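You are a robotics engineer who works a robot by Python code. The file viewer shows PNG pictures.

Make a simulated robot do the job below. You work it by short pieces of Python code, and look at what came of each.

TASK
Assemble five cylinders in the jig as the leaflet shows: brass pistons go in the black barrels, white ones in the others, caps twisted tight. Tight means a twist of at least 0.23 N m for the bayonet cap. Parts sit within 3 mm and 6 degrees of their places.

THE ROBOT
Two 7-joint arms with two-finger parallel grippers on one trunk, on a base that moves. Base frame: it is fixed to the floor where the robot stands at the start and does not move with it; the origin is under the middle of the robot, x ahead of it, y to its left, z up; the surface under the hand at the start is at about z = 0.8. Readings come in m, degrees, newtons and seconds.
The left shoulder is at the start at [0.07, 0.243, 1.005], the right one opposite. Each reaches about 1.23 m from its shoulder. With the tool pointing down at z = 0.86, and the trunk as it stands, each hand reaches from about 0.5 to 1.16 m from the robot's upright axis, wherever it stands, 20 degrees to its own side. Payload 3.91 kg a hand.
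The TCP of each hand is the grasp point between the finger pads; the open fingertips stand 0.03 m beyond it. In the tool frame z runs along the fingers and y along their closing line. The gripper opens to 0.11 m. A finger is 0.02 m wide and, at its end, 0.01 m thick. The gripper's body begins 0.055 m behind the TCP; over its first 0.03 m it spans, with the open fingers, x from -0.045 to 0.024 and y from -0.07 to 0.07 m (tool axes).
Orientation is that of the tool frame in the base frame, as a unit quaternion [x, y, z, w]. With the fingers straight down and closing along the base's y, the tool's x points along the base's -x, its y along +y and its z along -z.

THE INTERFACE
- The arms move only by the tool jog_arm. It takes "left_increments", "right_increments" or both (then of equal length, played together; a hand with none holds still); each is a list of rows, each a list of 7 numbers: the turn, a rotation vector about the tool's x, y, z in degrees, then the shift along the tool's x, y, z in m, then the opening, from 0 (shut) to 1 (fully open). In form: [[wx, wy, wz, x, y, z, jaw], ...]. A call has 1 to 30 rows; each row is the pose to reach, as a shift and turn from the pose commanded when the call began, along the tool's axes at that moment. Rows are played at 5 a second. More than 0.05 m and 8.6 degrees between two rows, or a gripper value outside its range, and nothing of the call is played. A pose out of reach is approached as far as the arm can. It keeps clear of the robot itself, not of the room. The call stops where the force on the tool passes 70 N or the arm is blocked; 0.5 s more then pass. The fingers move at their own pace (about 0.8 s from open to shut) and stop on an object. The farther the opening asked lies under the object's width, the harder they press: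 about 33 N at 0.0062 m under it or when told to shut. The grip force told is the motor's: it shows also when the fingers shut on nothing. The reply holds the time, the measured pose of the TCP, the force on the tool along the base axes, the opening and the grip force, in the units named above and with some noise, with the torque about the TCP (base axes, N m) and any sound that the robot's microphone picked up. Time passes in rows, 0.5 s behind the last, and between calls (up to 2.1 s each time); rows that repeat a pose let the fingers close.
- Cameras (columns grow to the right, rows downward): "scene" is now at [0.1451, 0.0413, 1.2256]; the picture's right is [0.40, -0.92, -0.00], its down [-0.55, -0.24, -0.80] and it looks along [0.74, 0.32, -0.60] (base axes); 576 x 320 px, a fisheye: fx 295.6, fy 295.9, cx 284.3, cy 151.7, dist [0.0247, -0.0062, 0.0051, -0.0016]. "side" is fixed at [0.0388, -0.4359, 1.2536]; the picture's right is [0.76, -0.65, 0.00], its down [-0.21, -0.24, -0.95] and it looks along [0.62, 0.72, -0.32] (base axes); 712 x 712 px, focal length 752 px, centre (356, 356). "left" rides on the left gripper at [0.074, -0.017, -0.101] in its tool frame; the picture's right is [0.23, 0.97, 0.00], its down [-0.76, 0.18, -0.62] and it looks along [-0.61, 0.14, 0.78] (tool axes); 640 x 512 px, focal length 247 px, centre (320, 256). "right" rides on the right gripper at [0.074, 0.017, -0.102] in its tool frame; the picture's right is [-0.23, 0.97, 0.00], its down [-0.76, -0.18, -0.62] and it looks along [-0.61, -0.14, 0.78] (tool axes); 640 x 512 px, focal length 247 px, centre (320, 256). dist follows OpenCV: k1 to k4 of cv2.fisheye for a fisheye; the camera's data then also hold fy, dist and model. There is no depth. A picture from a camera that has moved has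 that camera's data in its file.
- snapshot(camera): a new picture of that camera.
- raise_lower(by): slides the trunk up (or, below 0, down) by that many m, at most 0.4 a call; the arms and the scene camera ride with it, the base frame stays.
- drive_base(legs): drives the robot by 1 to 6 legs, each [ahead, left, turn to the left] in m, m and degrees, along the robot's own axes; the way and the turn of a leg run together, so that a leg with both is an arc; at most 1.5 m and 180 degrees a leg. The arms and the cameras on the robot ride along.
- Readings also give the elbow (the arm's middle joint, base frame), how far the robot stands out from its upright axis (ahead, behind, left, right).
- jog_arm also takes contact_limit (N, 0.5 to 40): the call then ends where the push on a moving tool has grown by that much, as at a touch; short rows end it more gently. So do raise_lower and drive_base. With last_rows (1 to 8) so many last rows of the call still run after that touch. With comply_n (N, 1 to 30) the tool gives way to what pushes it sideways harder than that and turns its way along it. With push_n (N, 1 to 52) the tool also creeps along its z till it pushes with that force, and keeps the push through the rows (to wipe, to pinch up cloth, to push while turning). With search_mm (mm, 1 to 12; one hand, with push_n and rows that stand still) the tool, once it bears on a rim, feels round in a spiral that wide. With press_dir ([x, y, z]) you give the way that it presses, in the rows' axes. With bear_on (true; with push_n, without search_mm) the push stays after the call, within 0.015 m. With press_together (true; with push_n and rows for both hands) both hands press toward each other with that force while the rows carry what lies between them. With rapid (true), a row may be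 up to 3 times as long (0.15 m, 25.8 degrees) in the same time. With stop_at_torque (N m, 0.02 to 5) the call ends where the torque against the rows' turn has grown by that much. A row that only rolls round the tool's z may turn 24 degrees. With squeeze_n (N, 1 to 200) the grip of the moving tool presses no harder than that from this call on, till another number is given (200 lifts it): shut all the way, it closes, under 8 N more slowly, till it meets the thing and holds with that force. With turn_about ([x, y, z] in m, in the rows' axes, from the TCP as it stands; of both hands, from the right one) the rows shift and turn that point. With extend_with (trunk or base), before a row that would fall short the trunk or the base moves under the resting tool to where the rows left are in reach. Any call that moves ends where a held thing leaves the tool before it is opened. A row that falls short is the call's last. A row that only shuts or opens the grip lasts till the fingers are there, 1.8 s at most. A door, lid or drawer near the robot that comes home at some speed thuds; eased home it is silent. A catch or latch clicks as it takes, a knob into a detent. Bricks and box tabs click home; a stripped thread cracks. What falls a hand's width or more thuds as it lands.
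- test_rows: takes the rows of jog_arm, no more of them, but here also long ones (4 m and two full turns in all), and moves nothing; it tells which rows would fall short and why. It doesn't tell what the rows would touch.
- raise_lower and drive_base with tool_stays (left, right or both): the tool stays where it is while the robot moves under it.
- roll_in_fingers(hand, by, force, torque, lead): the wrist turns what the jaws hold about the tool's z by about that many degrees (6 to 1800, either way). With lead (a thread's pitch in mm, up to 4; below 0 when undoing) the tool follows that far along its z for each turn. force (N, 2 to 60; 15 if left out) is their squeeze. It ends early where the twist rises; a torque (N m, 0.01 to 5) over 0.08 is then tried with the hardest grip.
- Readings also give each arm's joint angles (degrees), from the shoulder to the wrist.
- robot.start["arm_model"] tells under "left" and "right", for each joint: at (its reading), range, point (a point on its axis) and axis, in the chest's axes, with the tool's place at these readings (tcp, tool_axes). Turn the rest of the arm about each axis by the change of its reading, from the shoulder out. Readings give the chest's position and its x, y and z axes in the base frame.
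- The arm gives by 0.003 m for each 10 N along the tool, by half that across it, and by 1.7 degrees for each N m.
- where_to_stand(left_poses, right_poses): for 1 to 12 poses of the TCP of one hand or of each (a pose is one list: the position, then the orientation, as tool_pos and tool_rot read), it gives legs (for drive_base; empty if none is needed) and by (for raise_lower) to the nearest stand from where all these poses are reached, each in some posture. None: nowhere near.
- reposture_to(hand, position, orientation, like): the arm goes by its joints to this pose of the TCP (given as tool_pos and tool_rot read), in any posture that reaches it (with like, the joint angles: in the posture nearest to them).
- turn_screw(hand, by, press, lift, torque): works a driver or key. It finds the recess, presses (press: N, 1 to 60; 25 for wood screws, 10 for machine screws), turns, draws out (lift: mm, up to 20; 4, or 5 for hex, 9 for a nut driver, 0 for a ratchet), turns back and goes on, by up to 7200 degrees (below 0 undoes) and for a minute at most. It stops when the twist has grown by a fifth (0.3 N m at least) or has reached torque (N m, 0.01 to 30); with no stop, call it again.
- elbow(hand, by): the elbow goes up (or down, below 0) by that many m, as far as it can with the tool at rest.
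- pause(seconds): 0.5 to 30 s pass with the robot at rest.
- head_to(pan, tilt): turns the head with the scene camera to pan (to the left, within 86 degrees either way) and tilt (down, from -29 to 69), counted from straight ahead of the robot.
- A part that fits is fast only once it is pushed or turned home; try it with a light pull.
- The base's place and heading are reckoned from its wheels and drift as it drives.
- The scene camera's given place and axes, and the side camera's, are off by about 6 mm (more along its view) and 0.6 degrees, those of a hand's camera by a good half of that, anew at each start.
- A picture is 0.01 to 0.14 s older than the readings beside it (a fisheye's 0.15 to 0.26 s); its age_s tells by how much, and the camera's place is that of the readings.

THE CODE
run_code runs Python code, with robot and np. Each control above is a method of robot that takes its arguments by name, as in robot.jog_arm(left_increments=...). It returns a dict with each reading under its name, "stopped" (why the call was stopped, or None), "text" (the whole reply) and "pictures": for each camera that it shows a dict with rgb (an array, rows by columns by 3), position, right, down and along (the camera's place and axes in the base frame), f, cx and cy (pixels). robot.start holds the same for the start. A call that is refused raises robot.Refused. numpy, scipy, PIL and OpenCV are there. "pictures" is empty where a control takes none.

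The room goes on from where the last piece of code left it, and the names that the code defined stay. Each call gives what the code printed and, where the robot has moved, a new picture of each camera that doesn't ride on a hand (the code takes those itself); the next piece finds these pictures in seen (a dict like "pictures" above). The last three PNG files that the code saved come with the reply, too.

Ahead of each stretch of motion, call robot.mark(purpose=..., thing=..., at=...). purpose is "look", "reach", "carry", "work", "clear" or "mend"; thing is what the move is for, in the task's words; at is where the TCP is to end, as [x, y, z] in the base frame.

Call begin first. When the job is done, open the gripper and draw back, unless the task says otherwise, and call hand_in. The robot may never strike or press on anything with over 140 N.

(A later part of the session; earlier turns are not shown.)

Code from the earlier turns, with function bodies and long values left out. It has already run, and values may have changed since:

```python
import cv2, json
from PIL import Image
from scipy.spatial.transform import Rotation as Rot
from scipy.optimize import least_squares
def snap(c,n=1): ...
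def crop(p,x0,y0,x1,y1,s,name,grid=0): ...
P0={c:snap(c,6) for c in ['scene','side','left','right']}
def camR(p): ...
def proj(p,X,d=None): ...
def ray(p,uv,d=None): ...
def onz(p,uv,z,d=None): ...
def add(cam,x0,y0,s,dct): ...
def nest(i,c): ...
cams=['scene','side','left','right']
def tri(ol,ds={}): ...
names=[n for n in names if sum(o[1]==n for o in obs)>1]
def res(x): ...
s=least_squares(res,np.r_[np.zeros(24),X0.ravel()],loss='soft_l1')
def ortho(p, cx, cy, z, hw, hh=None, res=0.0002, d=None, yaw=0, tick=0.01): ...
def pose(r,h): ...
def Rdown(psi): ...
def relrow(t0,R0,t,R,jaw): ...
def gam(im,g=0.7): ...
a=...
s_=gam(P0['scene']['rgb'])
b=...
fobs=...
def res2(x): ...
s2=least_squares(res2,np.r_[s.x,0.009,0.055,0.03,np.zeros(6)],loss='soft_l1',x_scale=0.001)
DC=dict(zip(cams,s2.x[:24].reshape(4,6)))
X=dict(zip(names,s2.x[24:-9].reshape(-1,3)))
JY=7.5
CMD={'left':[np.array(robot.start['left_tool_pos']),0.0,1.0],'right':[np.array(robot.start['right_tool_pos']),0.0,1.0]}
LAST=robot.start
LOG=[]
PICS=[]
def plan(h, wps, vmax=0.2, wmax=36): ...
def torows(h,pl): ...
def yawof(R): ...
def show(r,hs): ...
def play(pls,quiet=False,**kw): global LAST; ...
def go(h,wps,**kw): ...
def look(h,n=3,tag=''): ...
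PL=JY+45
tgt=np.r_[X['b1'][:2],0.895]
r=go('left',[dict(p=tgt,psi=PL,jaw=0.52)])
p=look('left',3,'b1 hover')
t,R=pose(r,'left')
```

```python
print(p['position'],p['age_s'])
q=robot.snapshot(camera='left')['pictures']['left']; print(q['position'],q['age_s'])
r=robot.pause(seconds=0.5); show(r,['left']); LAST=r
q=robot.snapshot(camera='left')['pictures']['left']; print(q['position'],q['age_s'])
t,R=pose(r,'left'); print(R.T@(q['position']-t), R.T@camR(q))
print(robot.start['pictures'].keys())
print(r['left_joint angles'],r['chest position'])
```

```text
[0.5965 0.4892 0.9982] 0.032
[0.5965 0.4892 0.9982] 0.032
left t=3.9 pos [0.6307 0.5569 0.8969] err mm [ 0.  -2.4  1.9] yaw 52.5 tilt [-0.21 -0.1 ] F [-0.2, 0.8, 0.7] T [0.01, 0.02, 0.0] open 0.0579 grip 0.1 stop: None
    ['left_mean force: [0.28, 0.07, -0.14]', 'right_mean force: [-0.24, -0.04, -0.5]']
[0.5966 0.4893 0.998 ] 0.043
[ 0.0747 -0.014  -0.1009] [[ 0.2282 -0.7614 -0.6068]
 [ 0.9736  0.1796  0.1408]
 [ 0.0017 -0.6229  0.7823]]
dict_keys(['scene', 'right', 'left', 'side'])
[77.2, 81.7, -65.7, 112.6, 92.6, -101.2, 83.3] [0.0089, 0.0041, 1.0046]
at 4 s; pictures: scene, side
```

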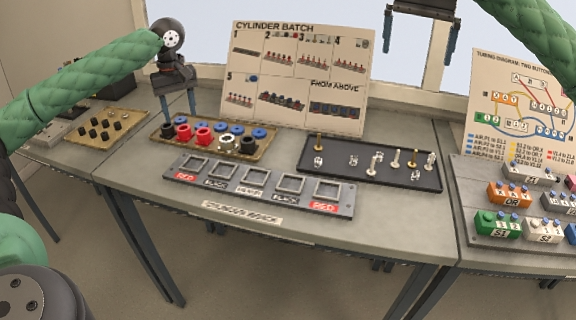

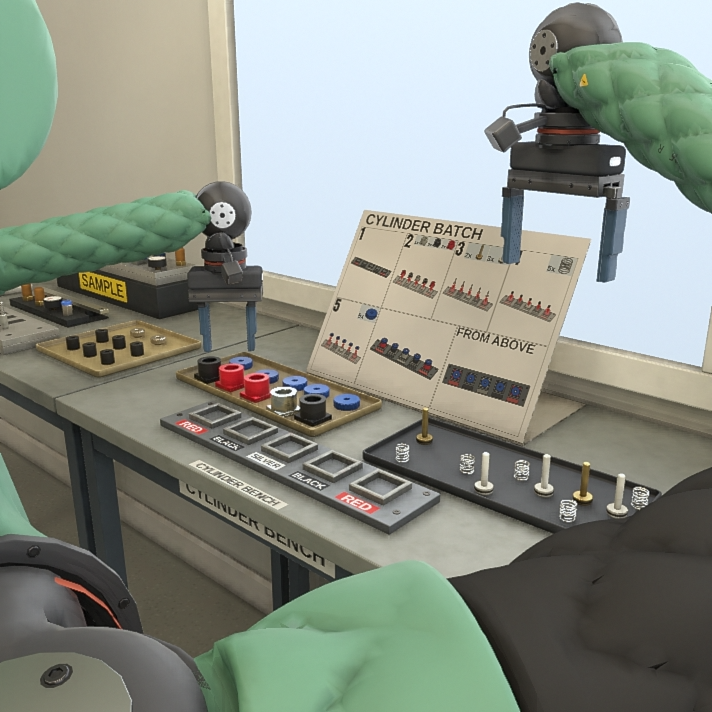

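```python
print(robot.start['pictures']['left']['position'],robot.start['pictures']['right']['position'])
def fk(h,r):
    m=robot.start['arm_model'][h]; q=np.radians(np.array(r[h+'_joint angles'])-m['at'])
    R=np.eye(3);t=np.zeros(3)
    for a,pt,ax in zip(q,m['point'],m['axis']):
        ax=np.array(ax)/np.linalg.norm(ax); Rj=Rot.from_rotvec(a*ax).as_matrix(); tj=np.array(pt)-Rj@pt
        t=t+R@tj; R=R@Rj
    C=np.array(r['chest axes']).T
    return np.array(r['chest position'])+C@(R@m['tcp']+t), C@R@np.array(m['tool_axes']).T
for rr in (robot.start,LAST):
    for h in ('left','right'): print(h,fk(h,rr)[0],rr[h+'_tool_pos'])
p=look('left',4,'b1 hover 2')
from scipy.ndimage import map_coordinates, gaussian_filter
def edgefit(p,d,c,rad,sign=0,ang=None,w=0.0025,ch=None,dbg=None):
    """points of a circle's edge (plane z=c[2]); returns pixels"""
    im=gaussian_filter(p['rgb'].astype(float),(0.6,0.6,0))
    th=np.radians(np.arange(0,360,6) if ang is None else ang); rr=np.linspace(rad-w,rad+w,41); out=[]
    for a in th:
        Xw=np.array(c)+np.outer(rr,[np.cos(a),np.sin(a),0]); uv=proj(p,Xw,d)
        v=np.array([map_coordinates(im[:,:,k],[uv[:,1]-.5,uv[:,0]-.5],order=1) for k in range(3)]).T
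        g=np.gradient(gaussian_filter(v,(1.5,0)),axis=0)
        gs=g@ch if ch is not None else (np.linalg.norm(g,axis=1) if sign==0 else sign*g.sum(1))
        i=np.argmax(gs[2:-2])+2
        den=gs[i-1]-2*gs[i]+gs[i+1]; o=0.5*(gs[i-1]-gs[i+1])/den if den<0 else 0
        o=np.clip(o,-1,1); out.append(np.r_[uv[i]+o*(uv[i+1]-uv[i-1])/2,gs[i]])
    return np.array(out)
def circfit(p,d,c,rad,sign=0,ang=None,w=0.0025,ch=None,fixr=False,it=2):
    c=np.array(c,float); r0=rad
    for k in range(it):
        e=edgefit(p,d,c,rad,sign,ang,w if k==0 else min(w,0.0015),ch); e=e[e[:,2]>0.3*np.median(e[:,2])]
        Q=onz(p,e[:,:2],c[2],d)[:,:2]
        f=lambda x:(np.linalg.norm(Q-x[:2],axis=1)-(r0 if fixr else x[2]))*1000
        s=least_squares(f,np.r_[c[:2],rad],loss='cauchy',f_scale=0.15); c[:2]=s.x[:2]; rad=r0 if fixr else s.x[2]
    return c,rad,float(np.median(np.abs(f(s.x)))),e[:,:2]
ims=[]
for n,rad in (('b1',.012),('b2',.012),('c0',.0045),('c2',.0045),('c3',.0045),('s1',.003)):
    ims.append(ortho(p,*X[n],0.025,d=DC['left'],yaw=JY))
    c,rr,e,_=circfit(p,DC['left'],X[n],rad,sign=1,w=0.004); print(n,(c-X[n])*1000,rr,e)
Image.fromarray(np.hstack(ims)).save('a.png')
```

```text
[0.5096 0.5197 1.1464] [0.6472 0.0415 1.2059]
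left [0.5757 0.5347 1.0531] [0.5844, 0.5388, 1.0447]
right [0.7118 0.0207 1.1107] [0.7206, 0.0249, 1.1039]
left [0.6224 0.5549 0.9062] [0.6307, 0.5569, 0.8969]
right [0.7123 0.0207 1.1107] [0.7209, 0.0249, 1.1038]
b1 [-1.8915  1.0522  0.    ] 0.011920936899559153 0.1399371350637611
b2 [-2.5682  1.4923  0.    ] 0.011728117947887825 0.06899438189006228
c0 [-3.1653  0.9819  0.    ] 0.0044620348090163575 0.1615266019268512
c2 [-3.0703  1.6961  0.    ] 0.004829780681727452 0.13661129653831303
c3 [-3.3435  2.1883  0.    ] 0.00477966906963891 0.1344522940008746
s1 [-2.3478  1.903   0.    ] 0.004569864416830098 0.08259968078687743
at 4 s; pictures: a.png
```

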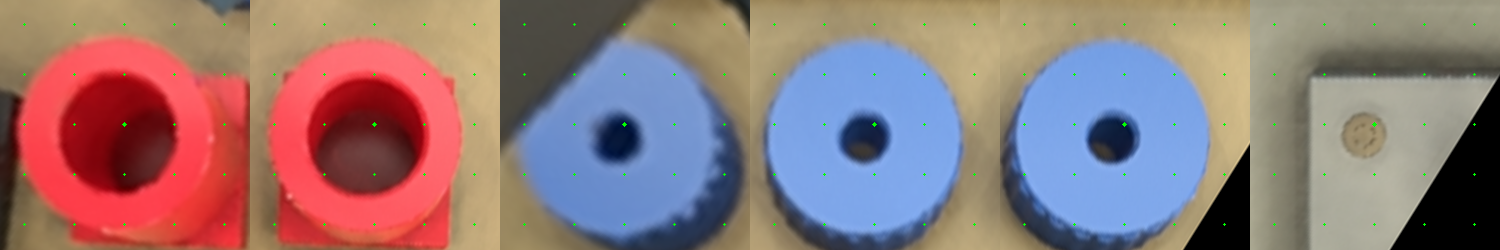

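```python
t0,R0=pose(robot.start,'left')
def truecam(p,d):
    R=camR(p); return np.array(p['position'])+R@d[:3], R@Rot.from_rotvec(d[3:6]).as_matrix()
tc,Rc=truecam(P0['left'],DC['left']); e=s2.x[-6:-3]
ML=(R0.T@(tc-t0-e),R0.T@Rc); print(ML)
def toolcam(M,p): return dict(position=M[0],right=M[1][:,0],down=M[1][:,1],along=M[1][:,2],f=p['f'],cx=p['cx'],cy=p['cy'],rgb=p['rgb'])
pt=toolcam(ML,p)
im=crop(gam(p['rgb']),250,170,410,260,8,None,10)
for sy in (-1,1):
    for sx in (-1,1):
        uv=proj(pt,[sx*0.0097,sy*(0.0579/2+0.001),0.03])[0]
        cv2.circle(im,tuple(int(v) for v in (uv-[250,170])*8),3,(0,255,0),-1)
Image.fromarray(im).save('a.png')
ps=snap('side',6)
im=crop(gam(ps['rgb']),185,300,275,365,12,None,10)
t,R=pose(LAST,'left')
for sy in (-1,1):
    for sx in (-1,1):
        uv=proj(ps,t+R@[sx*0.0097,sy*(0.0579/2+0.001),0.03],DC['side'])[0]
        cv2.circle(im,tuple(int(v) for v in (uv-[185,300])*12),3,(0,255,0),-1)
Image.fromarray(im).save('b.png')
```

```text
(array([ 0.071 , -0.0187, -0.1045]), array([[ 0.2229, -0.7618, -0.6082],
       [ 0.9748,  0.1736,  0.1398],
       [-0.0009, -0.6241,  0.7814]]))
at 4 s; pictures: a.png, b.png
```

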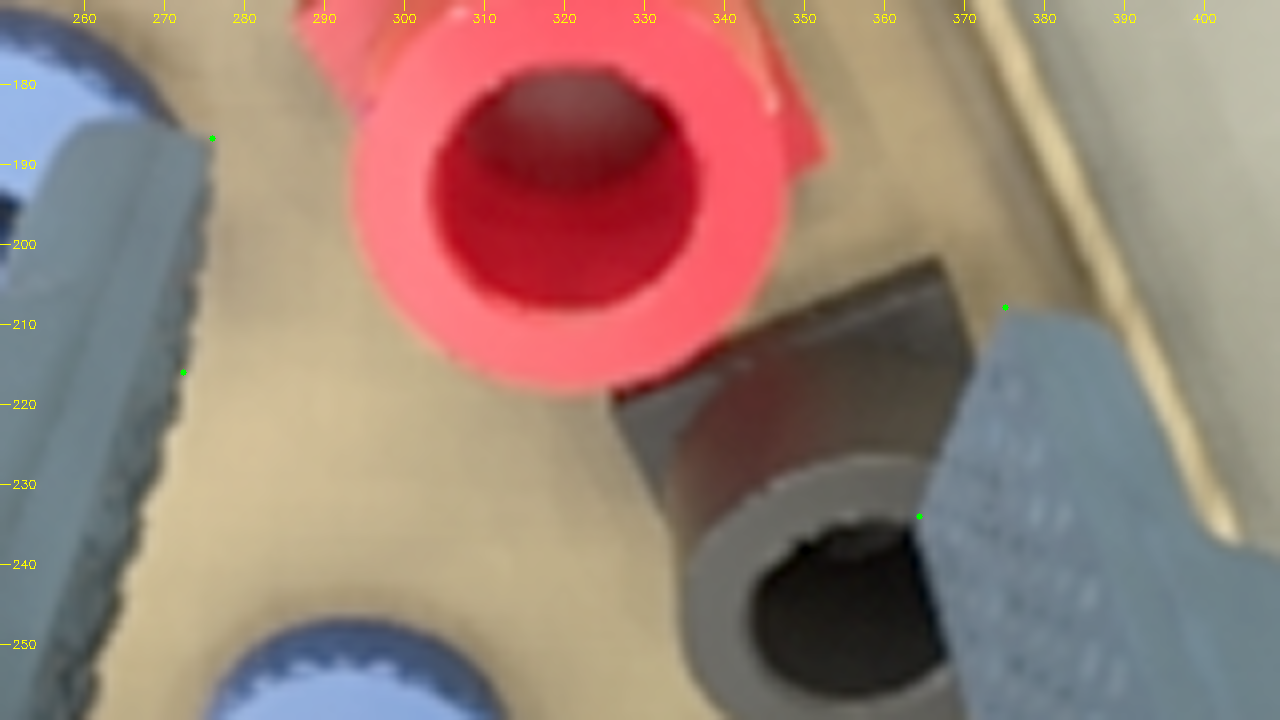

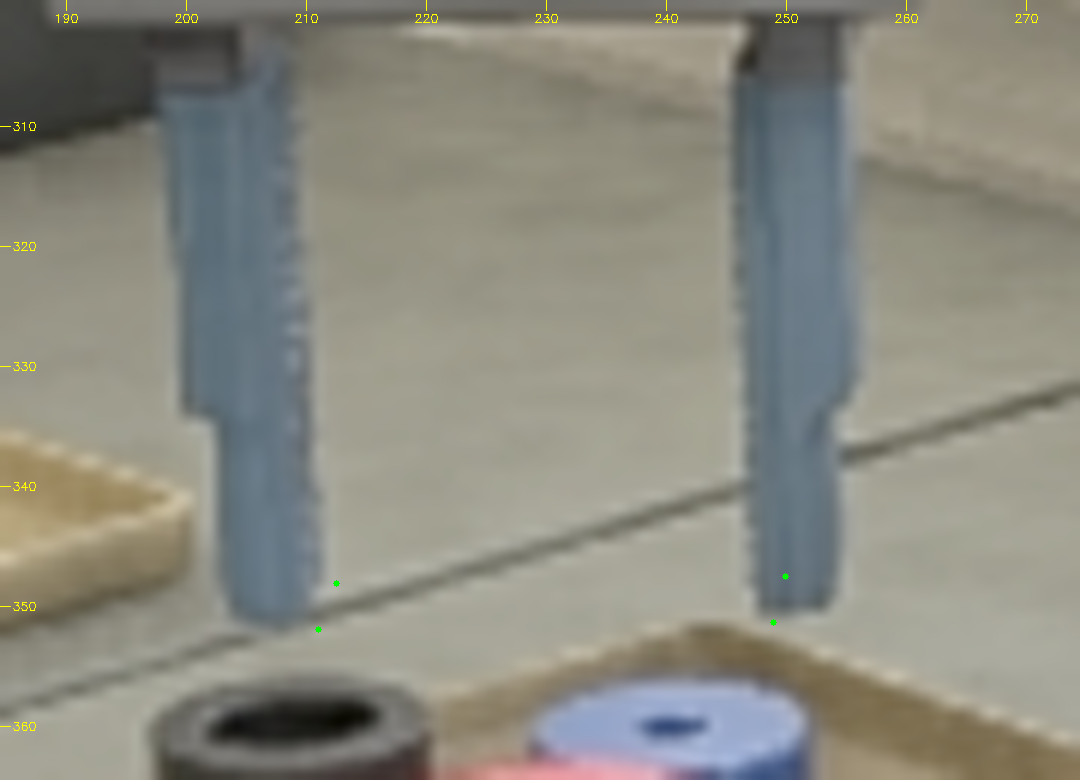

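```python
tc,Rc=truecam(P0['right'],DC['right']); t0,R0=pose(robot.start,'right')
MR=(R0.T@(tc-t0-s2.x[-3:]),R0.T@Rc)
MNT={'left':ML,'right':MR}
GIV={h:pose(robot.start,h)[1].T@camR(P0[h]) for h in ('left','right')}
def wcam(p,t,R):
    M=MNT[p['cam']]; Rc=R@M[1]
    return dict(position=t+R@M[0],right=Rc[:,0],down=Rc[:,1],along=Rc[:,2],f=p['f'],cx=p['cx'],cy=p['cy'],rgb=p['rgb'])
def toolR(p): return camR(p)@GIV[p['cam']].T
def circ(c,r,n=48,pol=0,a0=0,a1=360,R=None):
    th=np.radians(np.linspace(a0,a1,n,endpoint=False)); N=np.c_[np.cos(th),np.sin(th),0*th]
    if R is not None: N=N@R.T
    Tn=np.cross((np.eye(3) if R is None else R)[:,2],N)
    return np.c_[np.array(c)+r*N,Tn,N,np.full(n,pol)]
def seg(a,b,nrm,n=10,pol=0):
    a=np.array(a,float);b=np.array(b,float); s=np.linspace(0,1,n)[:,None]
    return np.c_[a+s*(b-a),np.tile((b-a)/np.linalg.norm(b-a),(n,1)),np.tile(nrm,(n,1)),np.full(n,pol)]
def square(c,h,yaw,n=10,pol=0,f0=0.,f1=0.88):
    out=[]
    for k in range(4):
        a=np.radians(yaw+90*k); N=np.array([np.cos(a),np.sin(a),0]); T=np.array([-N[1],N[0],0]); m=np.array(c)+h*N
        if f0==0: out.append(seg(m-f1*h*T,m+f1*h*T,N,n,pol))
        else: out+= [seg(m-f1*h*T,m-f0*h*T,N,n//2,pol),seg(m+f0*h*T,m+f1*h*T,N,n//2,pol)]
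    return np.vstack(out)
def hull(mask,cam,pts):
    Y=(np.array(pts)-cam['position'])@camR(cam)
    if (Y[:,2]<0.005).any(): return
    uv=proj(cam,pts); cv2.fillConvexPoly(mask,cv2.convexHull(np.clip(uv-.5,-5000,5000).round().astype(np.int32)),1)
def cylpts(c,r,z0,z1): return np.vstack([circ([c[0],c[1],z0],r,24)[:,:3],circ([c[0],c[1],z1],r,24)[:,:3]])
def box(x,y,z): return np.array([[a,b,c] for a in x for b in y for c in z])
def gmask(p,op=None):
    h=p['cam']; op=p['rd'][h+'_opening'] if op is None else op
    m=np.zeros(p['rgb'].shape[:2],np.uint8); cam=wcam(p,np.zeros(3),np.eye(3))
    for s_ in (-1,1):
        hull(m,cam,box((-.0105,.0105),(s_*(op/2+.0005),s_*(op/2+.0115)),(-.05,.0305)))
        hull(m,cam,box((-.0105,.0105),(s_*(op/2+.0005),s_*(op/2+.016)),(-.05,.003)))
    xs=np.arange(640); line=(262+(xs-190)*0.168) if h=='left' else (262+(450-xs)*0.168+22)
    m[np.arange(512)[:,None]>line[None]-3]=1
    return m
def efit(p,model,x0,sig,wins=(7,4,2.5,2),dil=2,ov=None,minq=4,verbose=False):
    """model(x)-> cam, list of (edges, mask or None). x0,sig dicts."""
    keys=list(x0); v0=np.array([x0[k] for k in keys],float); sg=np.array([sig[k] for k in keys],float); u=np.zeros(len(keys))
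    im=gaussian_filter(p['rgb'].astype(float),(0.5,0.5,0)); H,W=im.shape[:2]
    mk=lambda u:dict(zip(keys,v0+u*sg))
    for w in wins:
        cam,gs=model(mk(u),True); E=np.vstack([g[0] for g in gs])
        dep=(E[:,:3]-cam['position'])@cam['along']
        uv=proj(cam,E[:,:3]); tn=proj(cam,E[:,:3]+1e-4*E[:,3:6])-uv; tn/=np.linalg.norm(tn,axis=1)[:,None]
        nn=np.c_[-tn[:,1],tn[:,0]]; nn*=np.sign(np.sum(nn*(proj(cam,E[:,:3]+1e-4*E[:,6:9])-uv),1))[:,None]
        ok=(dep>0.01)&(uv[:,0]>w+1)&(uv[:,0]<W-w-1)&(uv[:,1]>w+1)&(uv[:,1]<H-w-1); i=0
        for g in gs:
            n=len(g[0])
            if g[1] is not None:
                m=cv2.dilate(g[1],np.ones((2*dil+1,2*dil+1),np.uint8)) if dil else g[1]; q=np.clip(uv[i:i+n].astype(int),0,[W-1,H-1]); ok[i:i+n]&=m[q[:,1],q[:,0]]==0
            i+=n
        ss=np.arange(-w-.5,w+.51,0.25); prof=0
        for tt in (-1,0,1):
            Q=uv[:,None]+ss[None,:,None]*nn[:,None]+tt*tn[:,None]*0.8
            prof=prof+np.stack([map_coordinates(im[:,:,k],[Q[...,1]-.5,Q[...,0]-.5],order=1,mode='nearest') for k in range(3)],-1)/3
        g=np.gradient(gaussian_filter(prof,(0,2,0),mode='nearest'),axis=1)*4
        G=np.where(E[:,9:10]==0,np.linalg.norm(g,axis=2)/1.7,E[:,9:10]*g.mean(2))
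        j=np.argmax(G[:,1:-1]*(1-0.3*(ss[1:-1]/w)**2),1)+1; ar=np.arange(len(j))
        for _ in range(3): j=np.clip(j+(G[ar,j+1]>G[ar,j])*1-(G[ar,j-1]>G[ar,j])*1,1,len(ss)-2)
        den=G[ar,j-1]-2*G[ar,j]+G[ar,j+1]; o=np.where(den<0,0.5*(G[ar,j-1]-G[ar,j+1])/np.minimum(den,-1e-9),0)
        ok&=(G[ar,j]>minq)&(j>1)&(j<len(ss)-2)
        tgt=uv+(ss[j]+np.clip(o,-1,1)*.25)[:,None]*nn
        def f(u):
            cam,gs=model(mk(u),False); E=np.vstack([g[0] for g in gs])
            d=np.sum((proj(cam,E[ok,:3])-tgt[ok])*nn[ok],1); c=max(0.3,w/6)
            return np.r_[np.sign(d)*c*np.sqrt(np.log1p((d/c)**2))/0.6,u]
        s=least_squares(f,u,method='lm',diff_step=None); u=s.x
    cam,gs=model(mk(u),False); E=np.vstack([g[0] for g in gs]); uv=proj(cam,E[:,:3]); d=np.sum((uv-tgt)*nn,1)[ok]
    cov=np.linalg.inv(s.jac.T@s.jac); out=mk(u); sd=dict(zip(keys,np.sqrt(np.diag(cov))*sg))
    info=dict(n=int(ok.sum()),med=float(np.median(np.abs(d))),inl=float(np.mean(np.abs(d)<0.7)),sd=sd,uv=uv,ok=ok,tgt=tgt,cam=cam)
    return out,info
def overlay(p,infos,box_,s,name):
    x0,y0,x1,y1=box_; im=crop(gam(p['rgb'],.8),x0,y0,x1,y1,s,None,20)
    for inf in infos:
        for q,o in zip(inf['uv'],inf['ok']):
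            if o: cv2.circle(im,tuple(int(v) for v in (q-[x0,y0])*s),1,(0,255,0),-1)
    if name: Image.fromarray(im).save(name)
    return im
def posex(x,t,R): return t+[x['tx'],x['ty'],x['tz']],Rot.from_rotvec(np.radians([x['rx'],x['ry'],x['rz']])).as_matrix()@R
PX=dict(tx=0,ty=0,tz=0,rx=0,ry=0,rz=0); PS=dict(tx=.003,ty=.003,tz=.003,rx=.12,ry=.12,rz=.12)
# jig and barrels from the start picture
P0['left'].update(cam='left',rd=robot.start); P0['right'].update(cam='right',rd=robot.start)
pl=P0['left']; tL=np.array(robot.start['left_tool_pos'])+s2.x[-6:-3]; camL=wcam(pl,tL,toolR(pl))
def nests(x):
    a=np.radians(x['jyaw']); return [np.array([x['jx']+np.sin(a)*x['pitch']*(i-2),x['jy']-np.cos(a)*x['pitch']*(i-2),x['jz']]) for i in range(5)]
def mj(x,first):
    return camL,[(square(c,x['a'],x['jyaw'],12,1),None) for c in nests(x)]+[(square(c,x['b'],x['jyaw'],12,-1),None) for c in nests(x)]
n2=np.mean([X['n2'+k] for k in 'abcd'],0)
J,inf=efit(pl,mj,dict(jx=n2[0],jy=n2[1],jz=.8195,jyaw=7.5,pitch=.078,a=.021,b=.026),dict(jx=.002,jy=.002,jz=1e-5,jyaw=.5,pitch=.001,a=.001,b=.001),wins=(2.5,2,2))
print(J,inf['n'],inf['med'],inf['inl'])
overlay(pl,[inf],(0,0,330,130),5,'a.png');
```

```text
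{'jx': np.float64(0.5556844181336938), 'jy': np.float64(0.29577288490914155), 'jz': np.float64(0.8195000083459911), 'jyaw': np.float64(7.370401014201649), 'pitch': np.float64(0.07808957437910348), 'a': np.float64(0.020956167073902555), 'b': np.float64(0.026173712217199642)} 350 0.1882917083890012 0.9971428571428571
at 4 s; pictures: a.png
```

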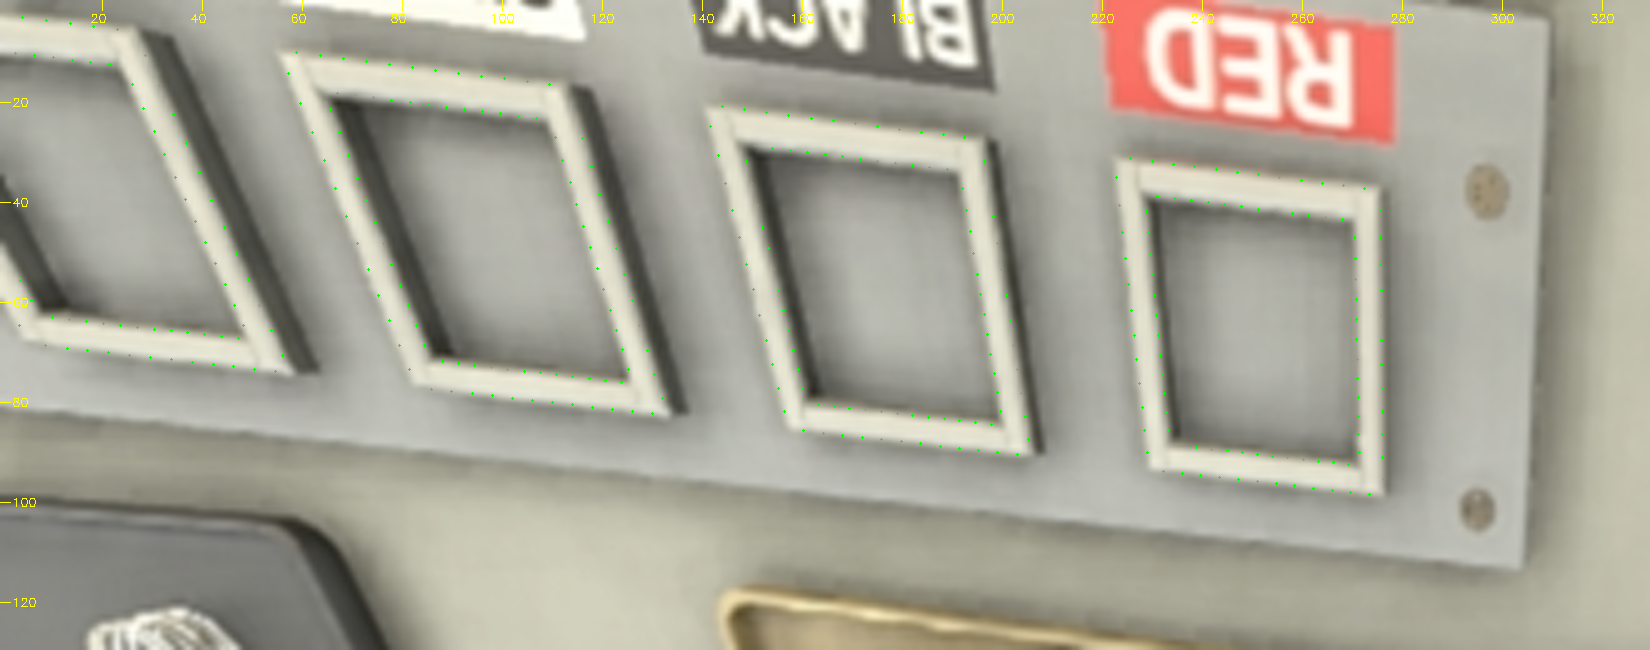

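```python
J['a']=.021;J['b']=.026;J['pitch']=.078; NE=nests(J); JY=J['jyaw']
ZB=.8367; ZC=.8158; BAR={}; CAP={}
gm=gmask(pl); infs=[]
for i,y0 in enumerate([0,6.5,6.5,-4,6.5]):
    def mb(x,first):
        c=[x['x'],x['y'],ZB]; m=None
        if first:
            m=gm.copy()
            for k in range(5): hull(m,camL,cylpts(X[f'b{k}'],.0185,x['zf'],ZB))
        return camL,[(circ(c,x['ri'],40,1),gm),(circ(c,x['ro'],40,0),gm),(square([c[0],c[1],x['zf']],x['h'],x['yaw'],20,0,f1=.92),m)]
    o,inf=efit(pl,mb,dict(x=X[f'b{i}'][0],y=X[f'b{i}'][1],ri=.012,ro=.019,zf=.811,h=.02,yaw=y0),dict(x=.002,y=.002,ri=.0005,ro=.0005,zf=.0005,h=.0003,yaw=5),wins=(2.5,2,2),dil=1)
    print(i,{k:round(float(v),4) for k,v in o.items()},inf['n'],round(inf['med'],2),round(inf['sd']['yaw'],2)); BAR[i]=o; infs.append(inf)
for i in range(4):
    def mc(x,first):
        c=[x['x'],x['y'],ZC]; return camL,[(circ(c,x['ri'],24,1),gm),(circ(c,x['ro'],40,0),gm)]
    o,inf=efit(pl,mc,dict(x=X[f'c{i}'][0],y=X[f'c{i}'][1],ri=.0047,ro=.02),dict(x=.002,y=.002,ri=.0005,ro=.0005),wins=(2,1.5,1.5),dil=1)
    print(i,{k:round(float(v),4) for k,v in o.items()},inf['n'],round(inf['med'],2)); CAP[i]=o; infs.append(inf)
CAP[4]=dict(x=X['c4'][0],y=X['c4'][1])
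overlay(pl,infs,(130,105,420,255),5,'a.png')
def traymodel(p,t,R,bars,caps,free=None):
    gm=gmask(p)
    def m(x,first):
        cam=wcam(p,*posex(x,t,R)); gs=[]
        for i in bars:
            c=[BAR[i]['x'],BAR[i]['y'],ZB]; gs+=[(circ(c,.012+x['dr'],40,1),gm),(circ(c,.019-x['dr'],40,0),gm)]
        for i in caps:
            c=[CAP[i]['x'],CAP[i]['y'],ZC]; gs+=[(circ(c,.0048,24,1),gm),(circ(c,x['rc'],40,0),gm)]
        return cam,gs
    return m
o,inf=efit(p,traymodel(p,CMD['left'][0],toolR(p),range(3),range(4)),dict(PX,dr=0,rc=.02),dict(PS,dr=.0002,rc=.0003))
print({k:round(float(v),4) for k,v in o.items()},inf['n'],inf['med'],inf['inl'],inf['sd'])
overlay(p,[inf],(60,0,420,290),4,'b.png');
```

```text
0 {'x': 0.6228, 'y': 0.6146, 'ri': 0.0119, 'ro': 0.0193, 'zf': 0.8104, 'h': 0.0205, 'yaw': -0.8426} 122 0.16 0.68
1 {'x': 0.6314, 'y': 0.5597, 'ri': 0.0118, 'ro': 0.0194, 'zf': 0.8109, 'h': 0.02, 'yaw': 4.7252} 107 0.12 0.97
2 {'x': 0.6376, 'y': 0.4961, 'ri': 0.0118, 'ro': 0.0194, 'zf': 0.8109, 'h': 0.0199, 'yaw': 4.7785} 111 0.13 0.96
3 {'x': 0.6346, 'y': 0.4191, 'ri': 0.0121, 'ro': 0.0197, 'zf': 0.811, 'h': 0.02, 'yaw': -6.3884} 112 0.13 0.63
4 {'x': 0.65, 'y': 0.3689, 'ri': 0.0119, 'ro': 0.0193, 'zf': 0.8103, 'h': 0.0205, 'yaw': 6.6596} 118 0.15 0.89
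0 {'x': 0.693, 'y': 0.6298, 'ri': 0.0044, 'ro': 0.0197} 64 0.09
1 {'x': 0.6902, 'y': 0.5471, 'ri': 0.0044, 'ro': 0.0197} 64 0.07
2 {'x': 0.7073, 'y': 0.4908, 'ri': 0.0042, 'ro': 0.0197} 64 0.08
3 {'x': 0.7115, 'y': 0.4387, 'ri': 0.0043, 'ro': 0.0198} 51 0.08
{'tx': -0.0014, 'ty': -0.0011, 'tz': 0.0028, 'rx': -0.1247, 'ry': -0.0203, 'rz': 0.0317, 'dr': -0.0003, 'rc': 0.0195} 411 0.28572789547308375 0.8637469586374696 {'tx': np.float64(0.00011606524847188117), 'ty': np.float64(0.00011240395787818149), 'tz': np.float64(0.0001384391364552316), 'rx': np.float64(0.06337685295648503), 'ry': np.float64(0.08234775605257666), 'rz': np.float64(0.03623081652801467), 'dr': np.float64(4.093202352174871e-05), 'rc': np.float64(4.780785675867423e-05)}
at 4 s; pictures: a.png, b.png
```

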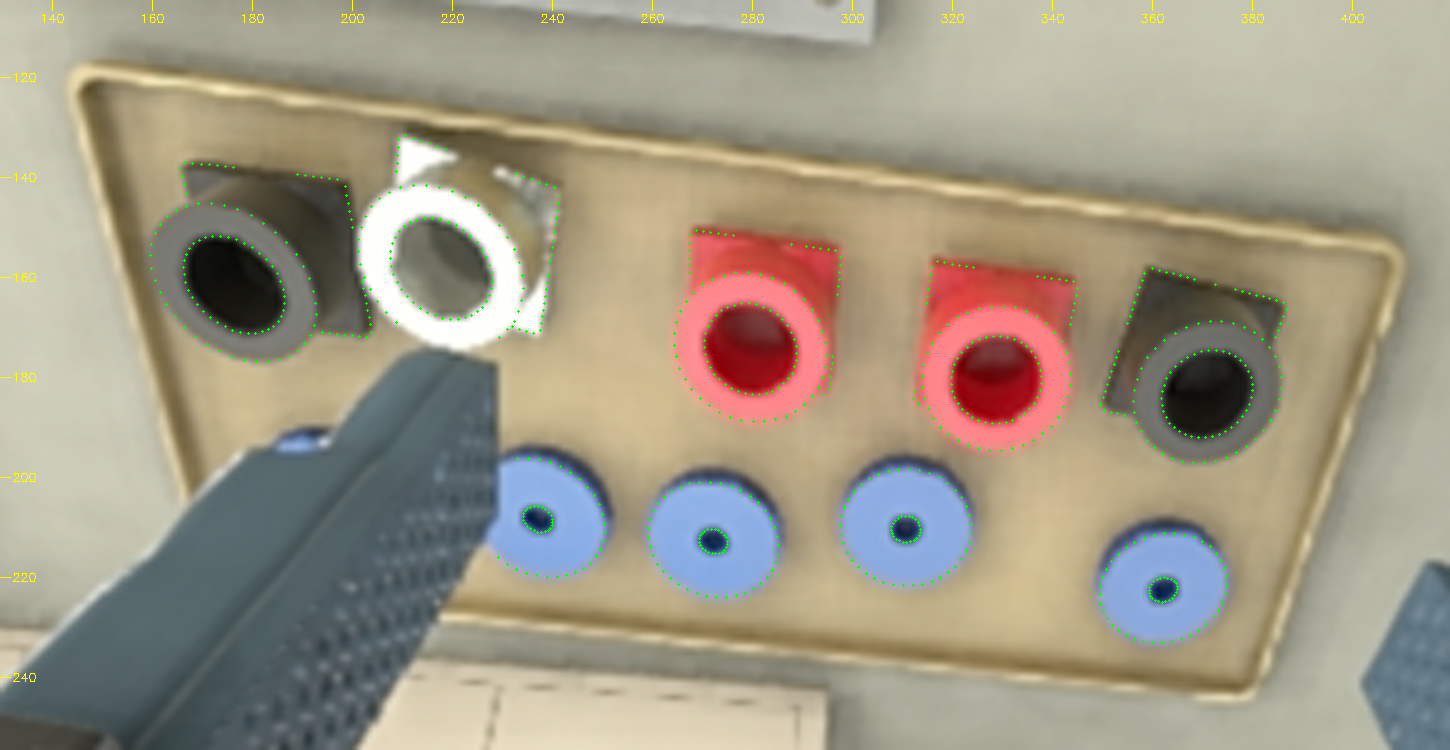

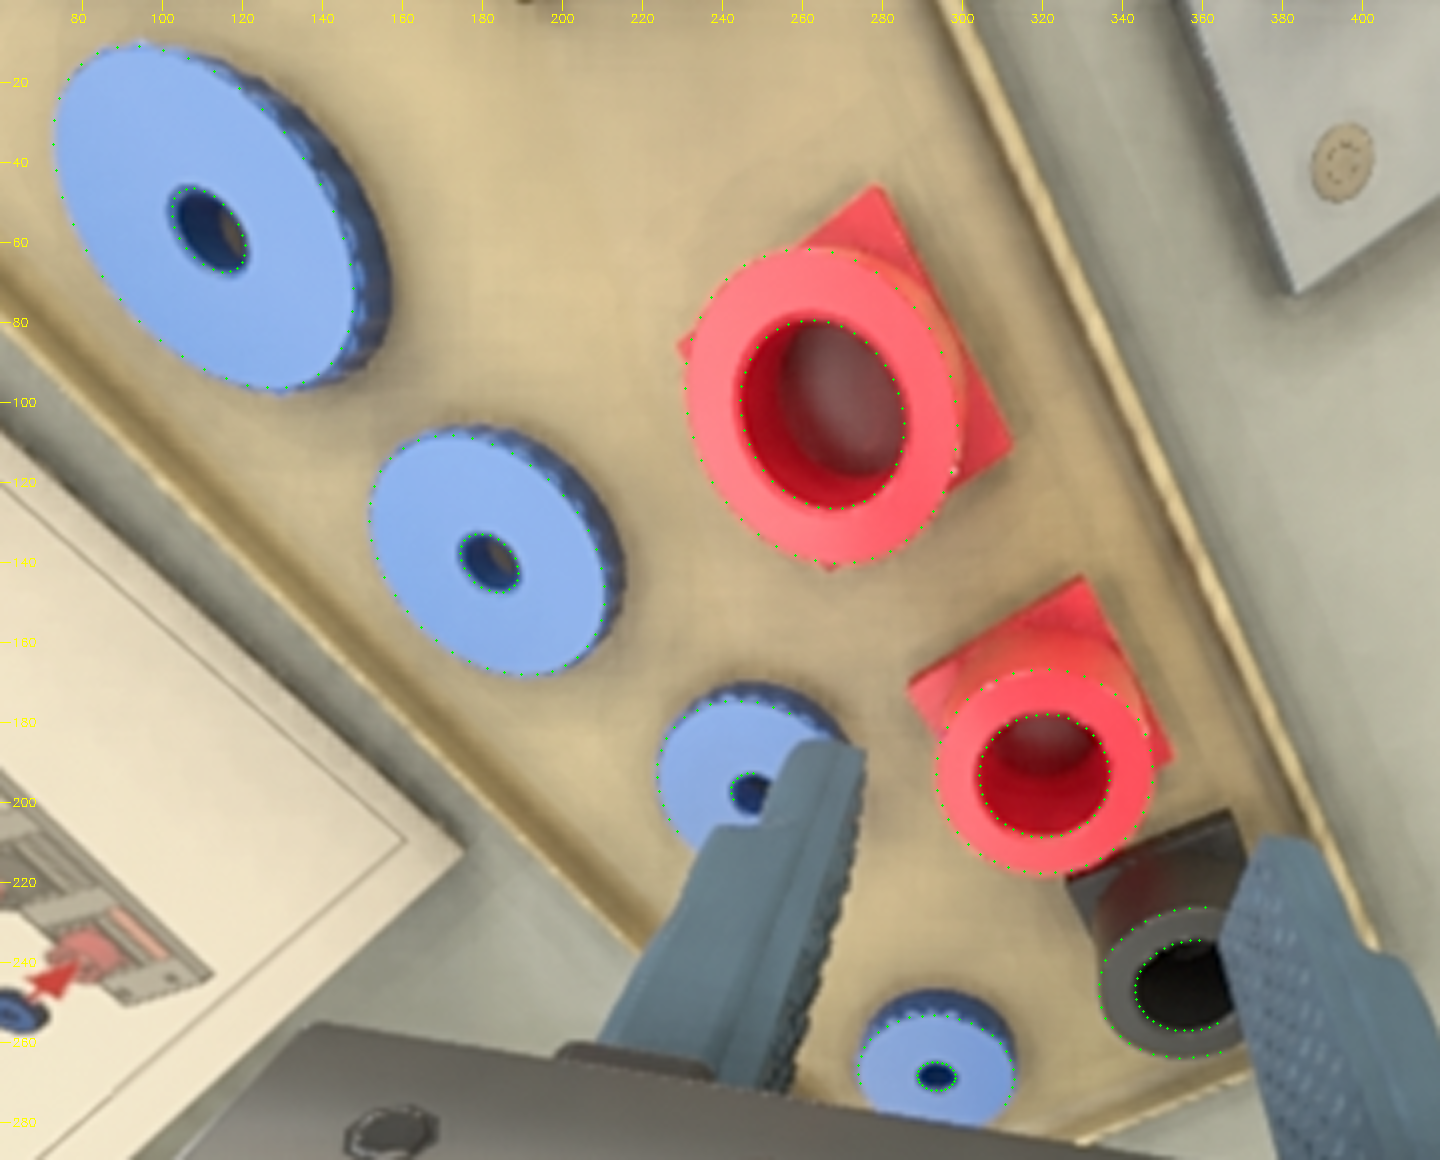

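```python
OFF={'left':np.array([o['tx'],o['ty'],o['tz']]),'right':np.zeros(3)}
fl=lambda v:[float(a) for a in v]
def withgrip(pl,jaw,n=1):
    e=pl[-1].copy(); e[4]=jaw; return np.vstack([pl]+[e]*n)
ZGB=0.849
def grab_barrel(i,name):
    tg=np.array([BAR[i]['x'],BAR[i]['y'],ZGB])-OFF['left']
    robot.mark(purpose='reach',thing=name,at=fl(tg))
    pl=plan('left',[dict(p=[tg[0],tg[1],CMD['left'][0][2]-0.008],T=0.4),dict(p=tg,ov=0.8,T=0.9)])
    return play({'left':withgrip(pl,0.0)},squeeze_n=22)
r=grab_barrel(1,'red barrel')
p=look('left',3,'b1 held')
crop(gam(p['rgb'],.8),200,100,440,290,6,'a.png',20);
```

```text
left t=6.6 pos [0.6325 0.5583 0.8476] err mm [-0.3 -2.5  1.4] yaw 52.5 tilt [-0.26 -0.25] F [0.2, 0.7, -0.5] T [0.0, 0.01, -0.01] open 0.0368 grip 19.8 stop: None
    ["left joints allow a turn about the tool's z of: [250.0, -90.0]"]
at 7 s; pictures: scene, side, a.png
```

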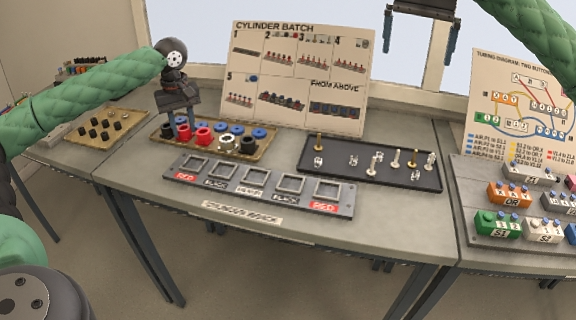

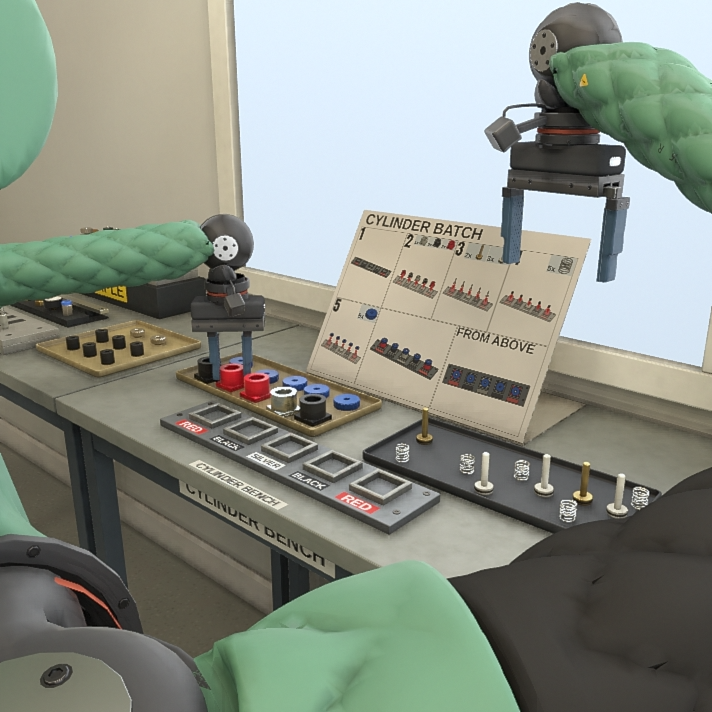

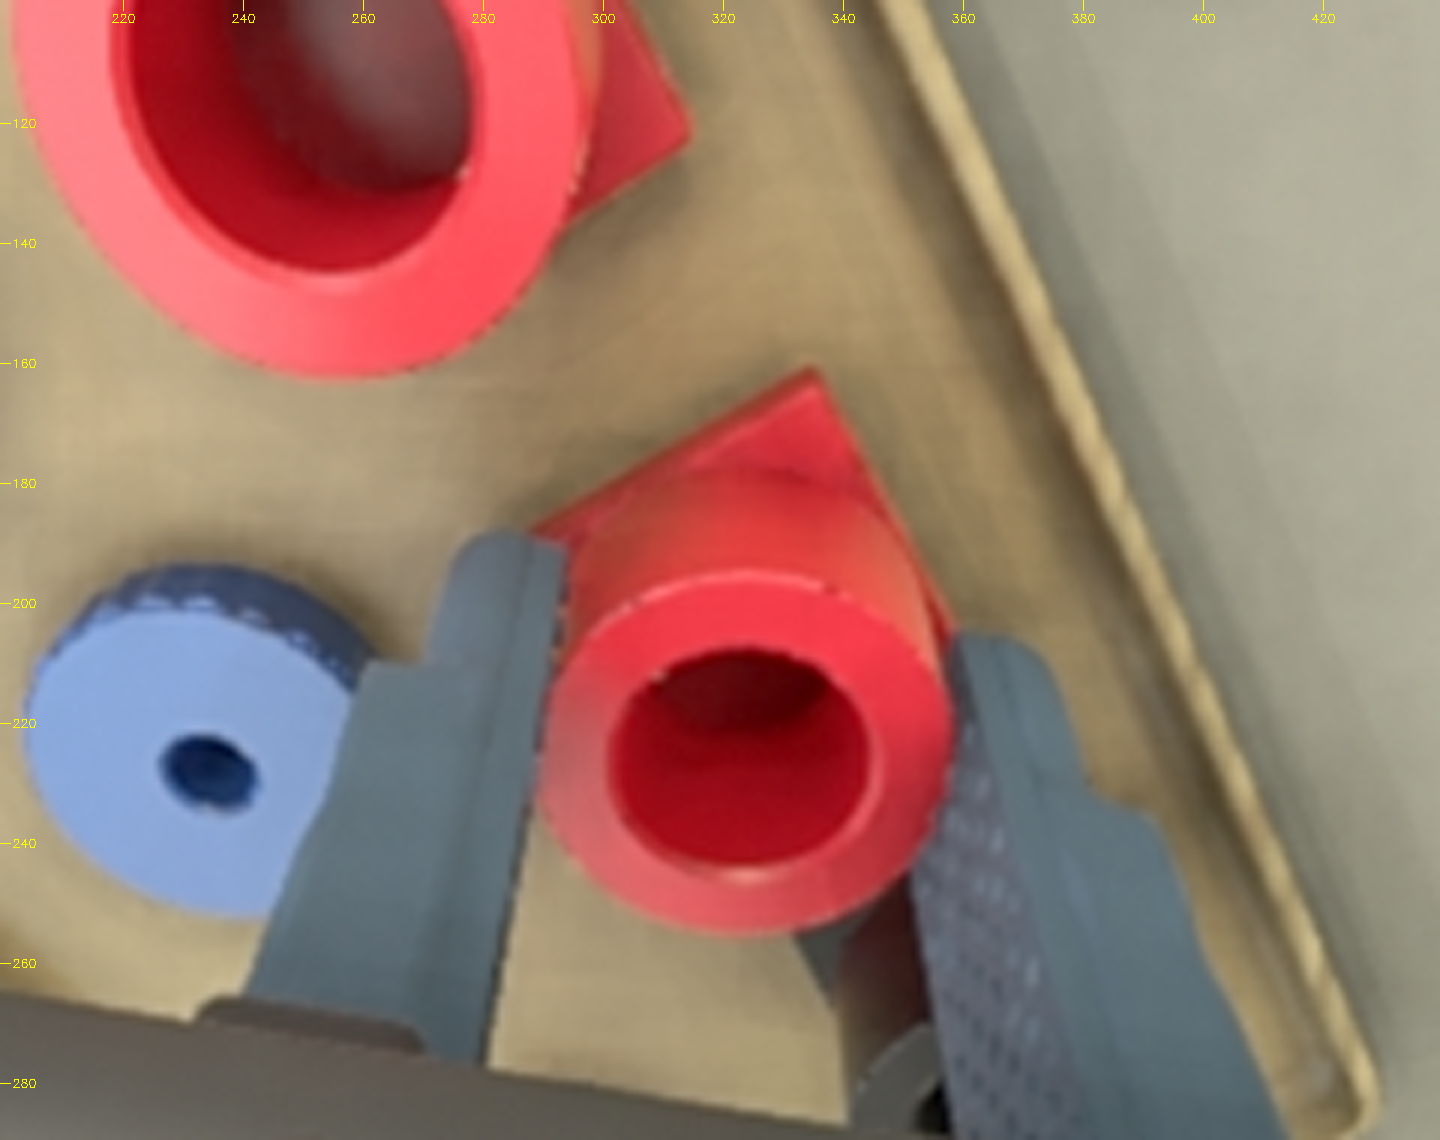

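```python
o,inf=efit(p,traymodel(p,CMD['left'][0]+OFF['left'],toolR(p),[2],range(1,4)),dict(PX,dr=0,rc=.0195),dict(PS,dr=.0002,rc=.0001))
print({k:round(float(v),4) for k,v in o.items()},inf['n'],inf['med'],inf['inl'])
# "up" frame on the tool: origin TCP, axes = tool axes turned so that z is up (psi=0 tool)
RU=Rdown(0)
HB=0.0337; HF=0.008
def held_barrel(p,z0,yaw0,zs=0.0005,free=False):
    cam=wcam(p,np.zeros(3),RU); gm=gmask(p)
    def m(x,first):
        Rb=Rot.from_euler('zyx',[x['yaw'],x['ty'],x['tx']],degrees=True).as_matrix(); c=np.array([x['x'],x['y'],x['z']])
        def T(E): E=E.copy(); E[:,:3]=E[:,:3]@Rb.T+c; E[:,3:6]=E[:,3:6]@Rb.T; E[:,6:9]=E[:,6:9]@Rb.T; return E
        mm=None
        if first:
            mm=gm.copy(); hull(mm,cam,cylpts(c,.0188,c[2]-HB+HF,c[2]))
        fs=[]
        for k in range(4):
            a=np.radians(90*k); N=np.array([np.cos(a),np.sin(a),0]); Tt=np.array([-N[1],N[0],0])
            Nw=Rot.from_euler('z',yaw0,degrees=True).apply(N)
            z=-x['H'] if Nw@cam['position']>0.02 else -x['H']+HF
            mid=N*x['h']+[0,0,z]; fs.append(seg(mid-.018*Tt,mid+.018*Tt,N,24,0))
        return cam,[(T(circ([0,0,-.0008],x['ri'],48,1)),gm),(T(circ([0,0,-.0005],x['ro'],60,0)),gm),(T(np.vstack(fs)),mm)]
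    return efit(p,m,dict(x=0,y=0,z=z0,yaw=yaw0,tx=0,ty=0,ri=.012,ro=.0194,h=.02,H=HB),dict(x=.002,y=.001,z=zs,yaw=3,tx=.3,ty=.5,ri=.0003,ro=.0003,h=.0001,H=.0003),wins=(4,2.5,2),dil=1)
tz=CMD['left'][0][2]+OFF['left'][2]+o['tz']
hb,inf2=held_barrel(p,ZB-tz,BAR[1]['yaw']-PL)
print({k:round(float(v),4) for k,v in hb.items()},inf2['n'],inf2['med'],inf2['inl'],{k:round(float(v),4) for k,v in inf2['sd'].items()}, ZB-tz,BAR[1]['yaw']-PL)
overlay(p,[inf,inf2],(200,100,440,290),6,'a.png');
```

```text
{'tx': 0.0008, 'ty': -0.0005, 'tz': -0.0005, 'rx': -0.1161, 'ry': -0.0555, 'rz': 0.1128, 'dr': -0.0003, 'rc': 0.0195} 241 0.2718498912677707 0.8298755186721992
{'x': 0.0005, 'y': -0.0002, 'z': -0.0125, 'yaw': -46.8746, 'tx': 0.4068, 'ty': -1.0801, 'ri': 0.012, 'ro': 0.0195, 'h': 0.0199, 'H': 0.0334} 127 0.24919096358270273 0.8503937007874016 {'x': 0.0003, 'y': 0.0001, 'z': 0.0004, 'yaw': 0.5131, 'tx': 0.2186, 'ty': 0.346, 'ri': 0.0001, 'ro': 0.0001, 'h': 0.0001, 'H': 0.0003} -0.011808222610517949 -47.774753640703906
at 7 s; pictures: a.png
```

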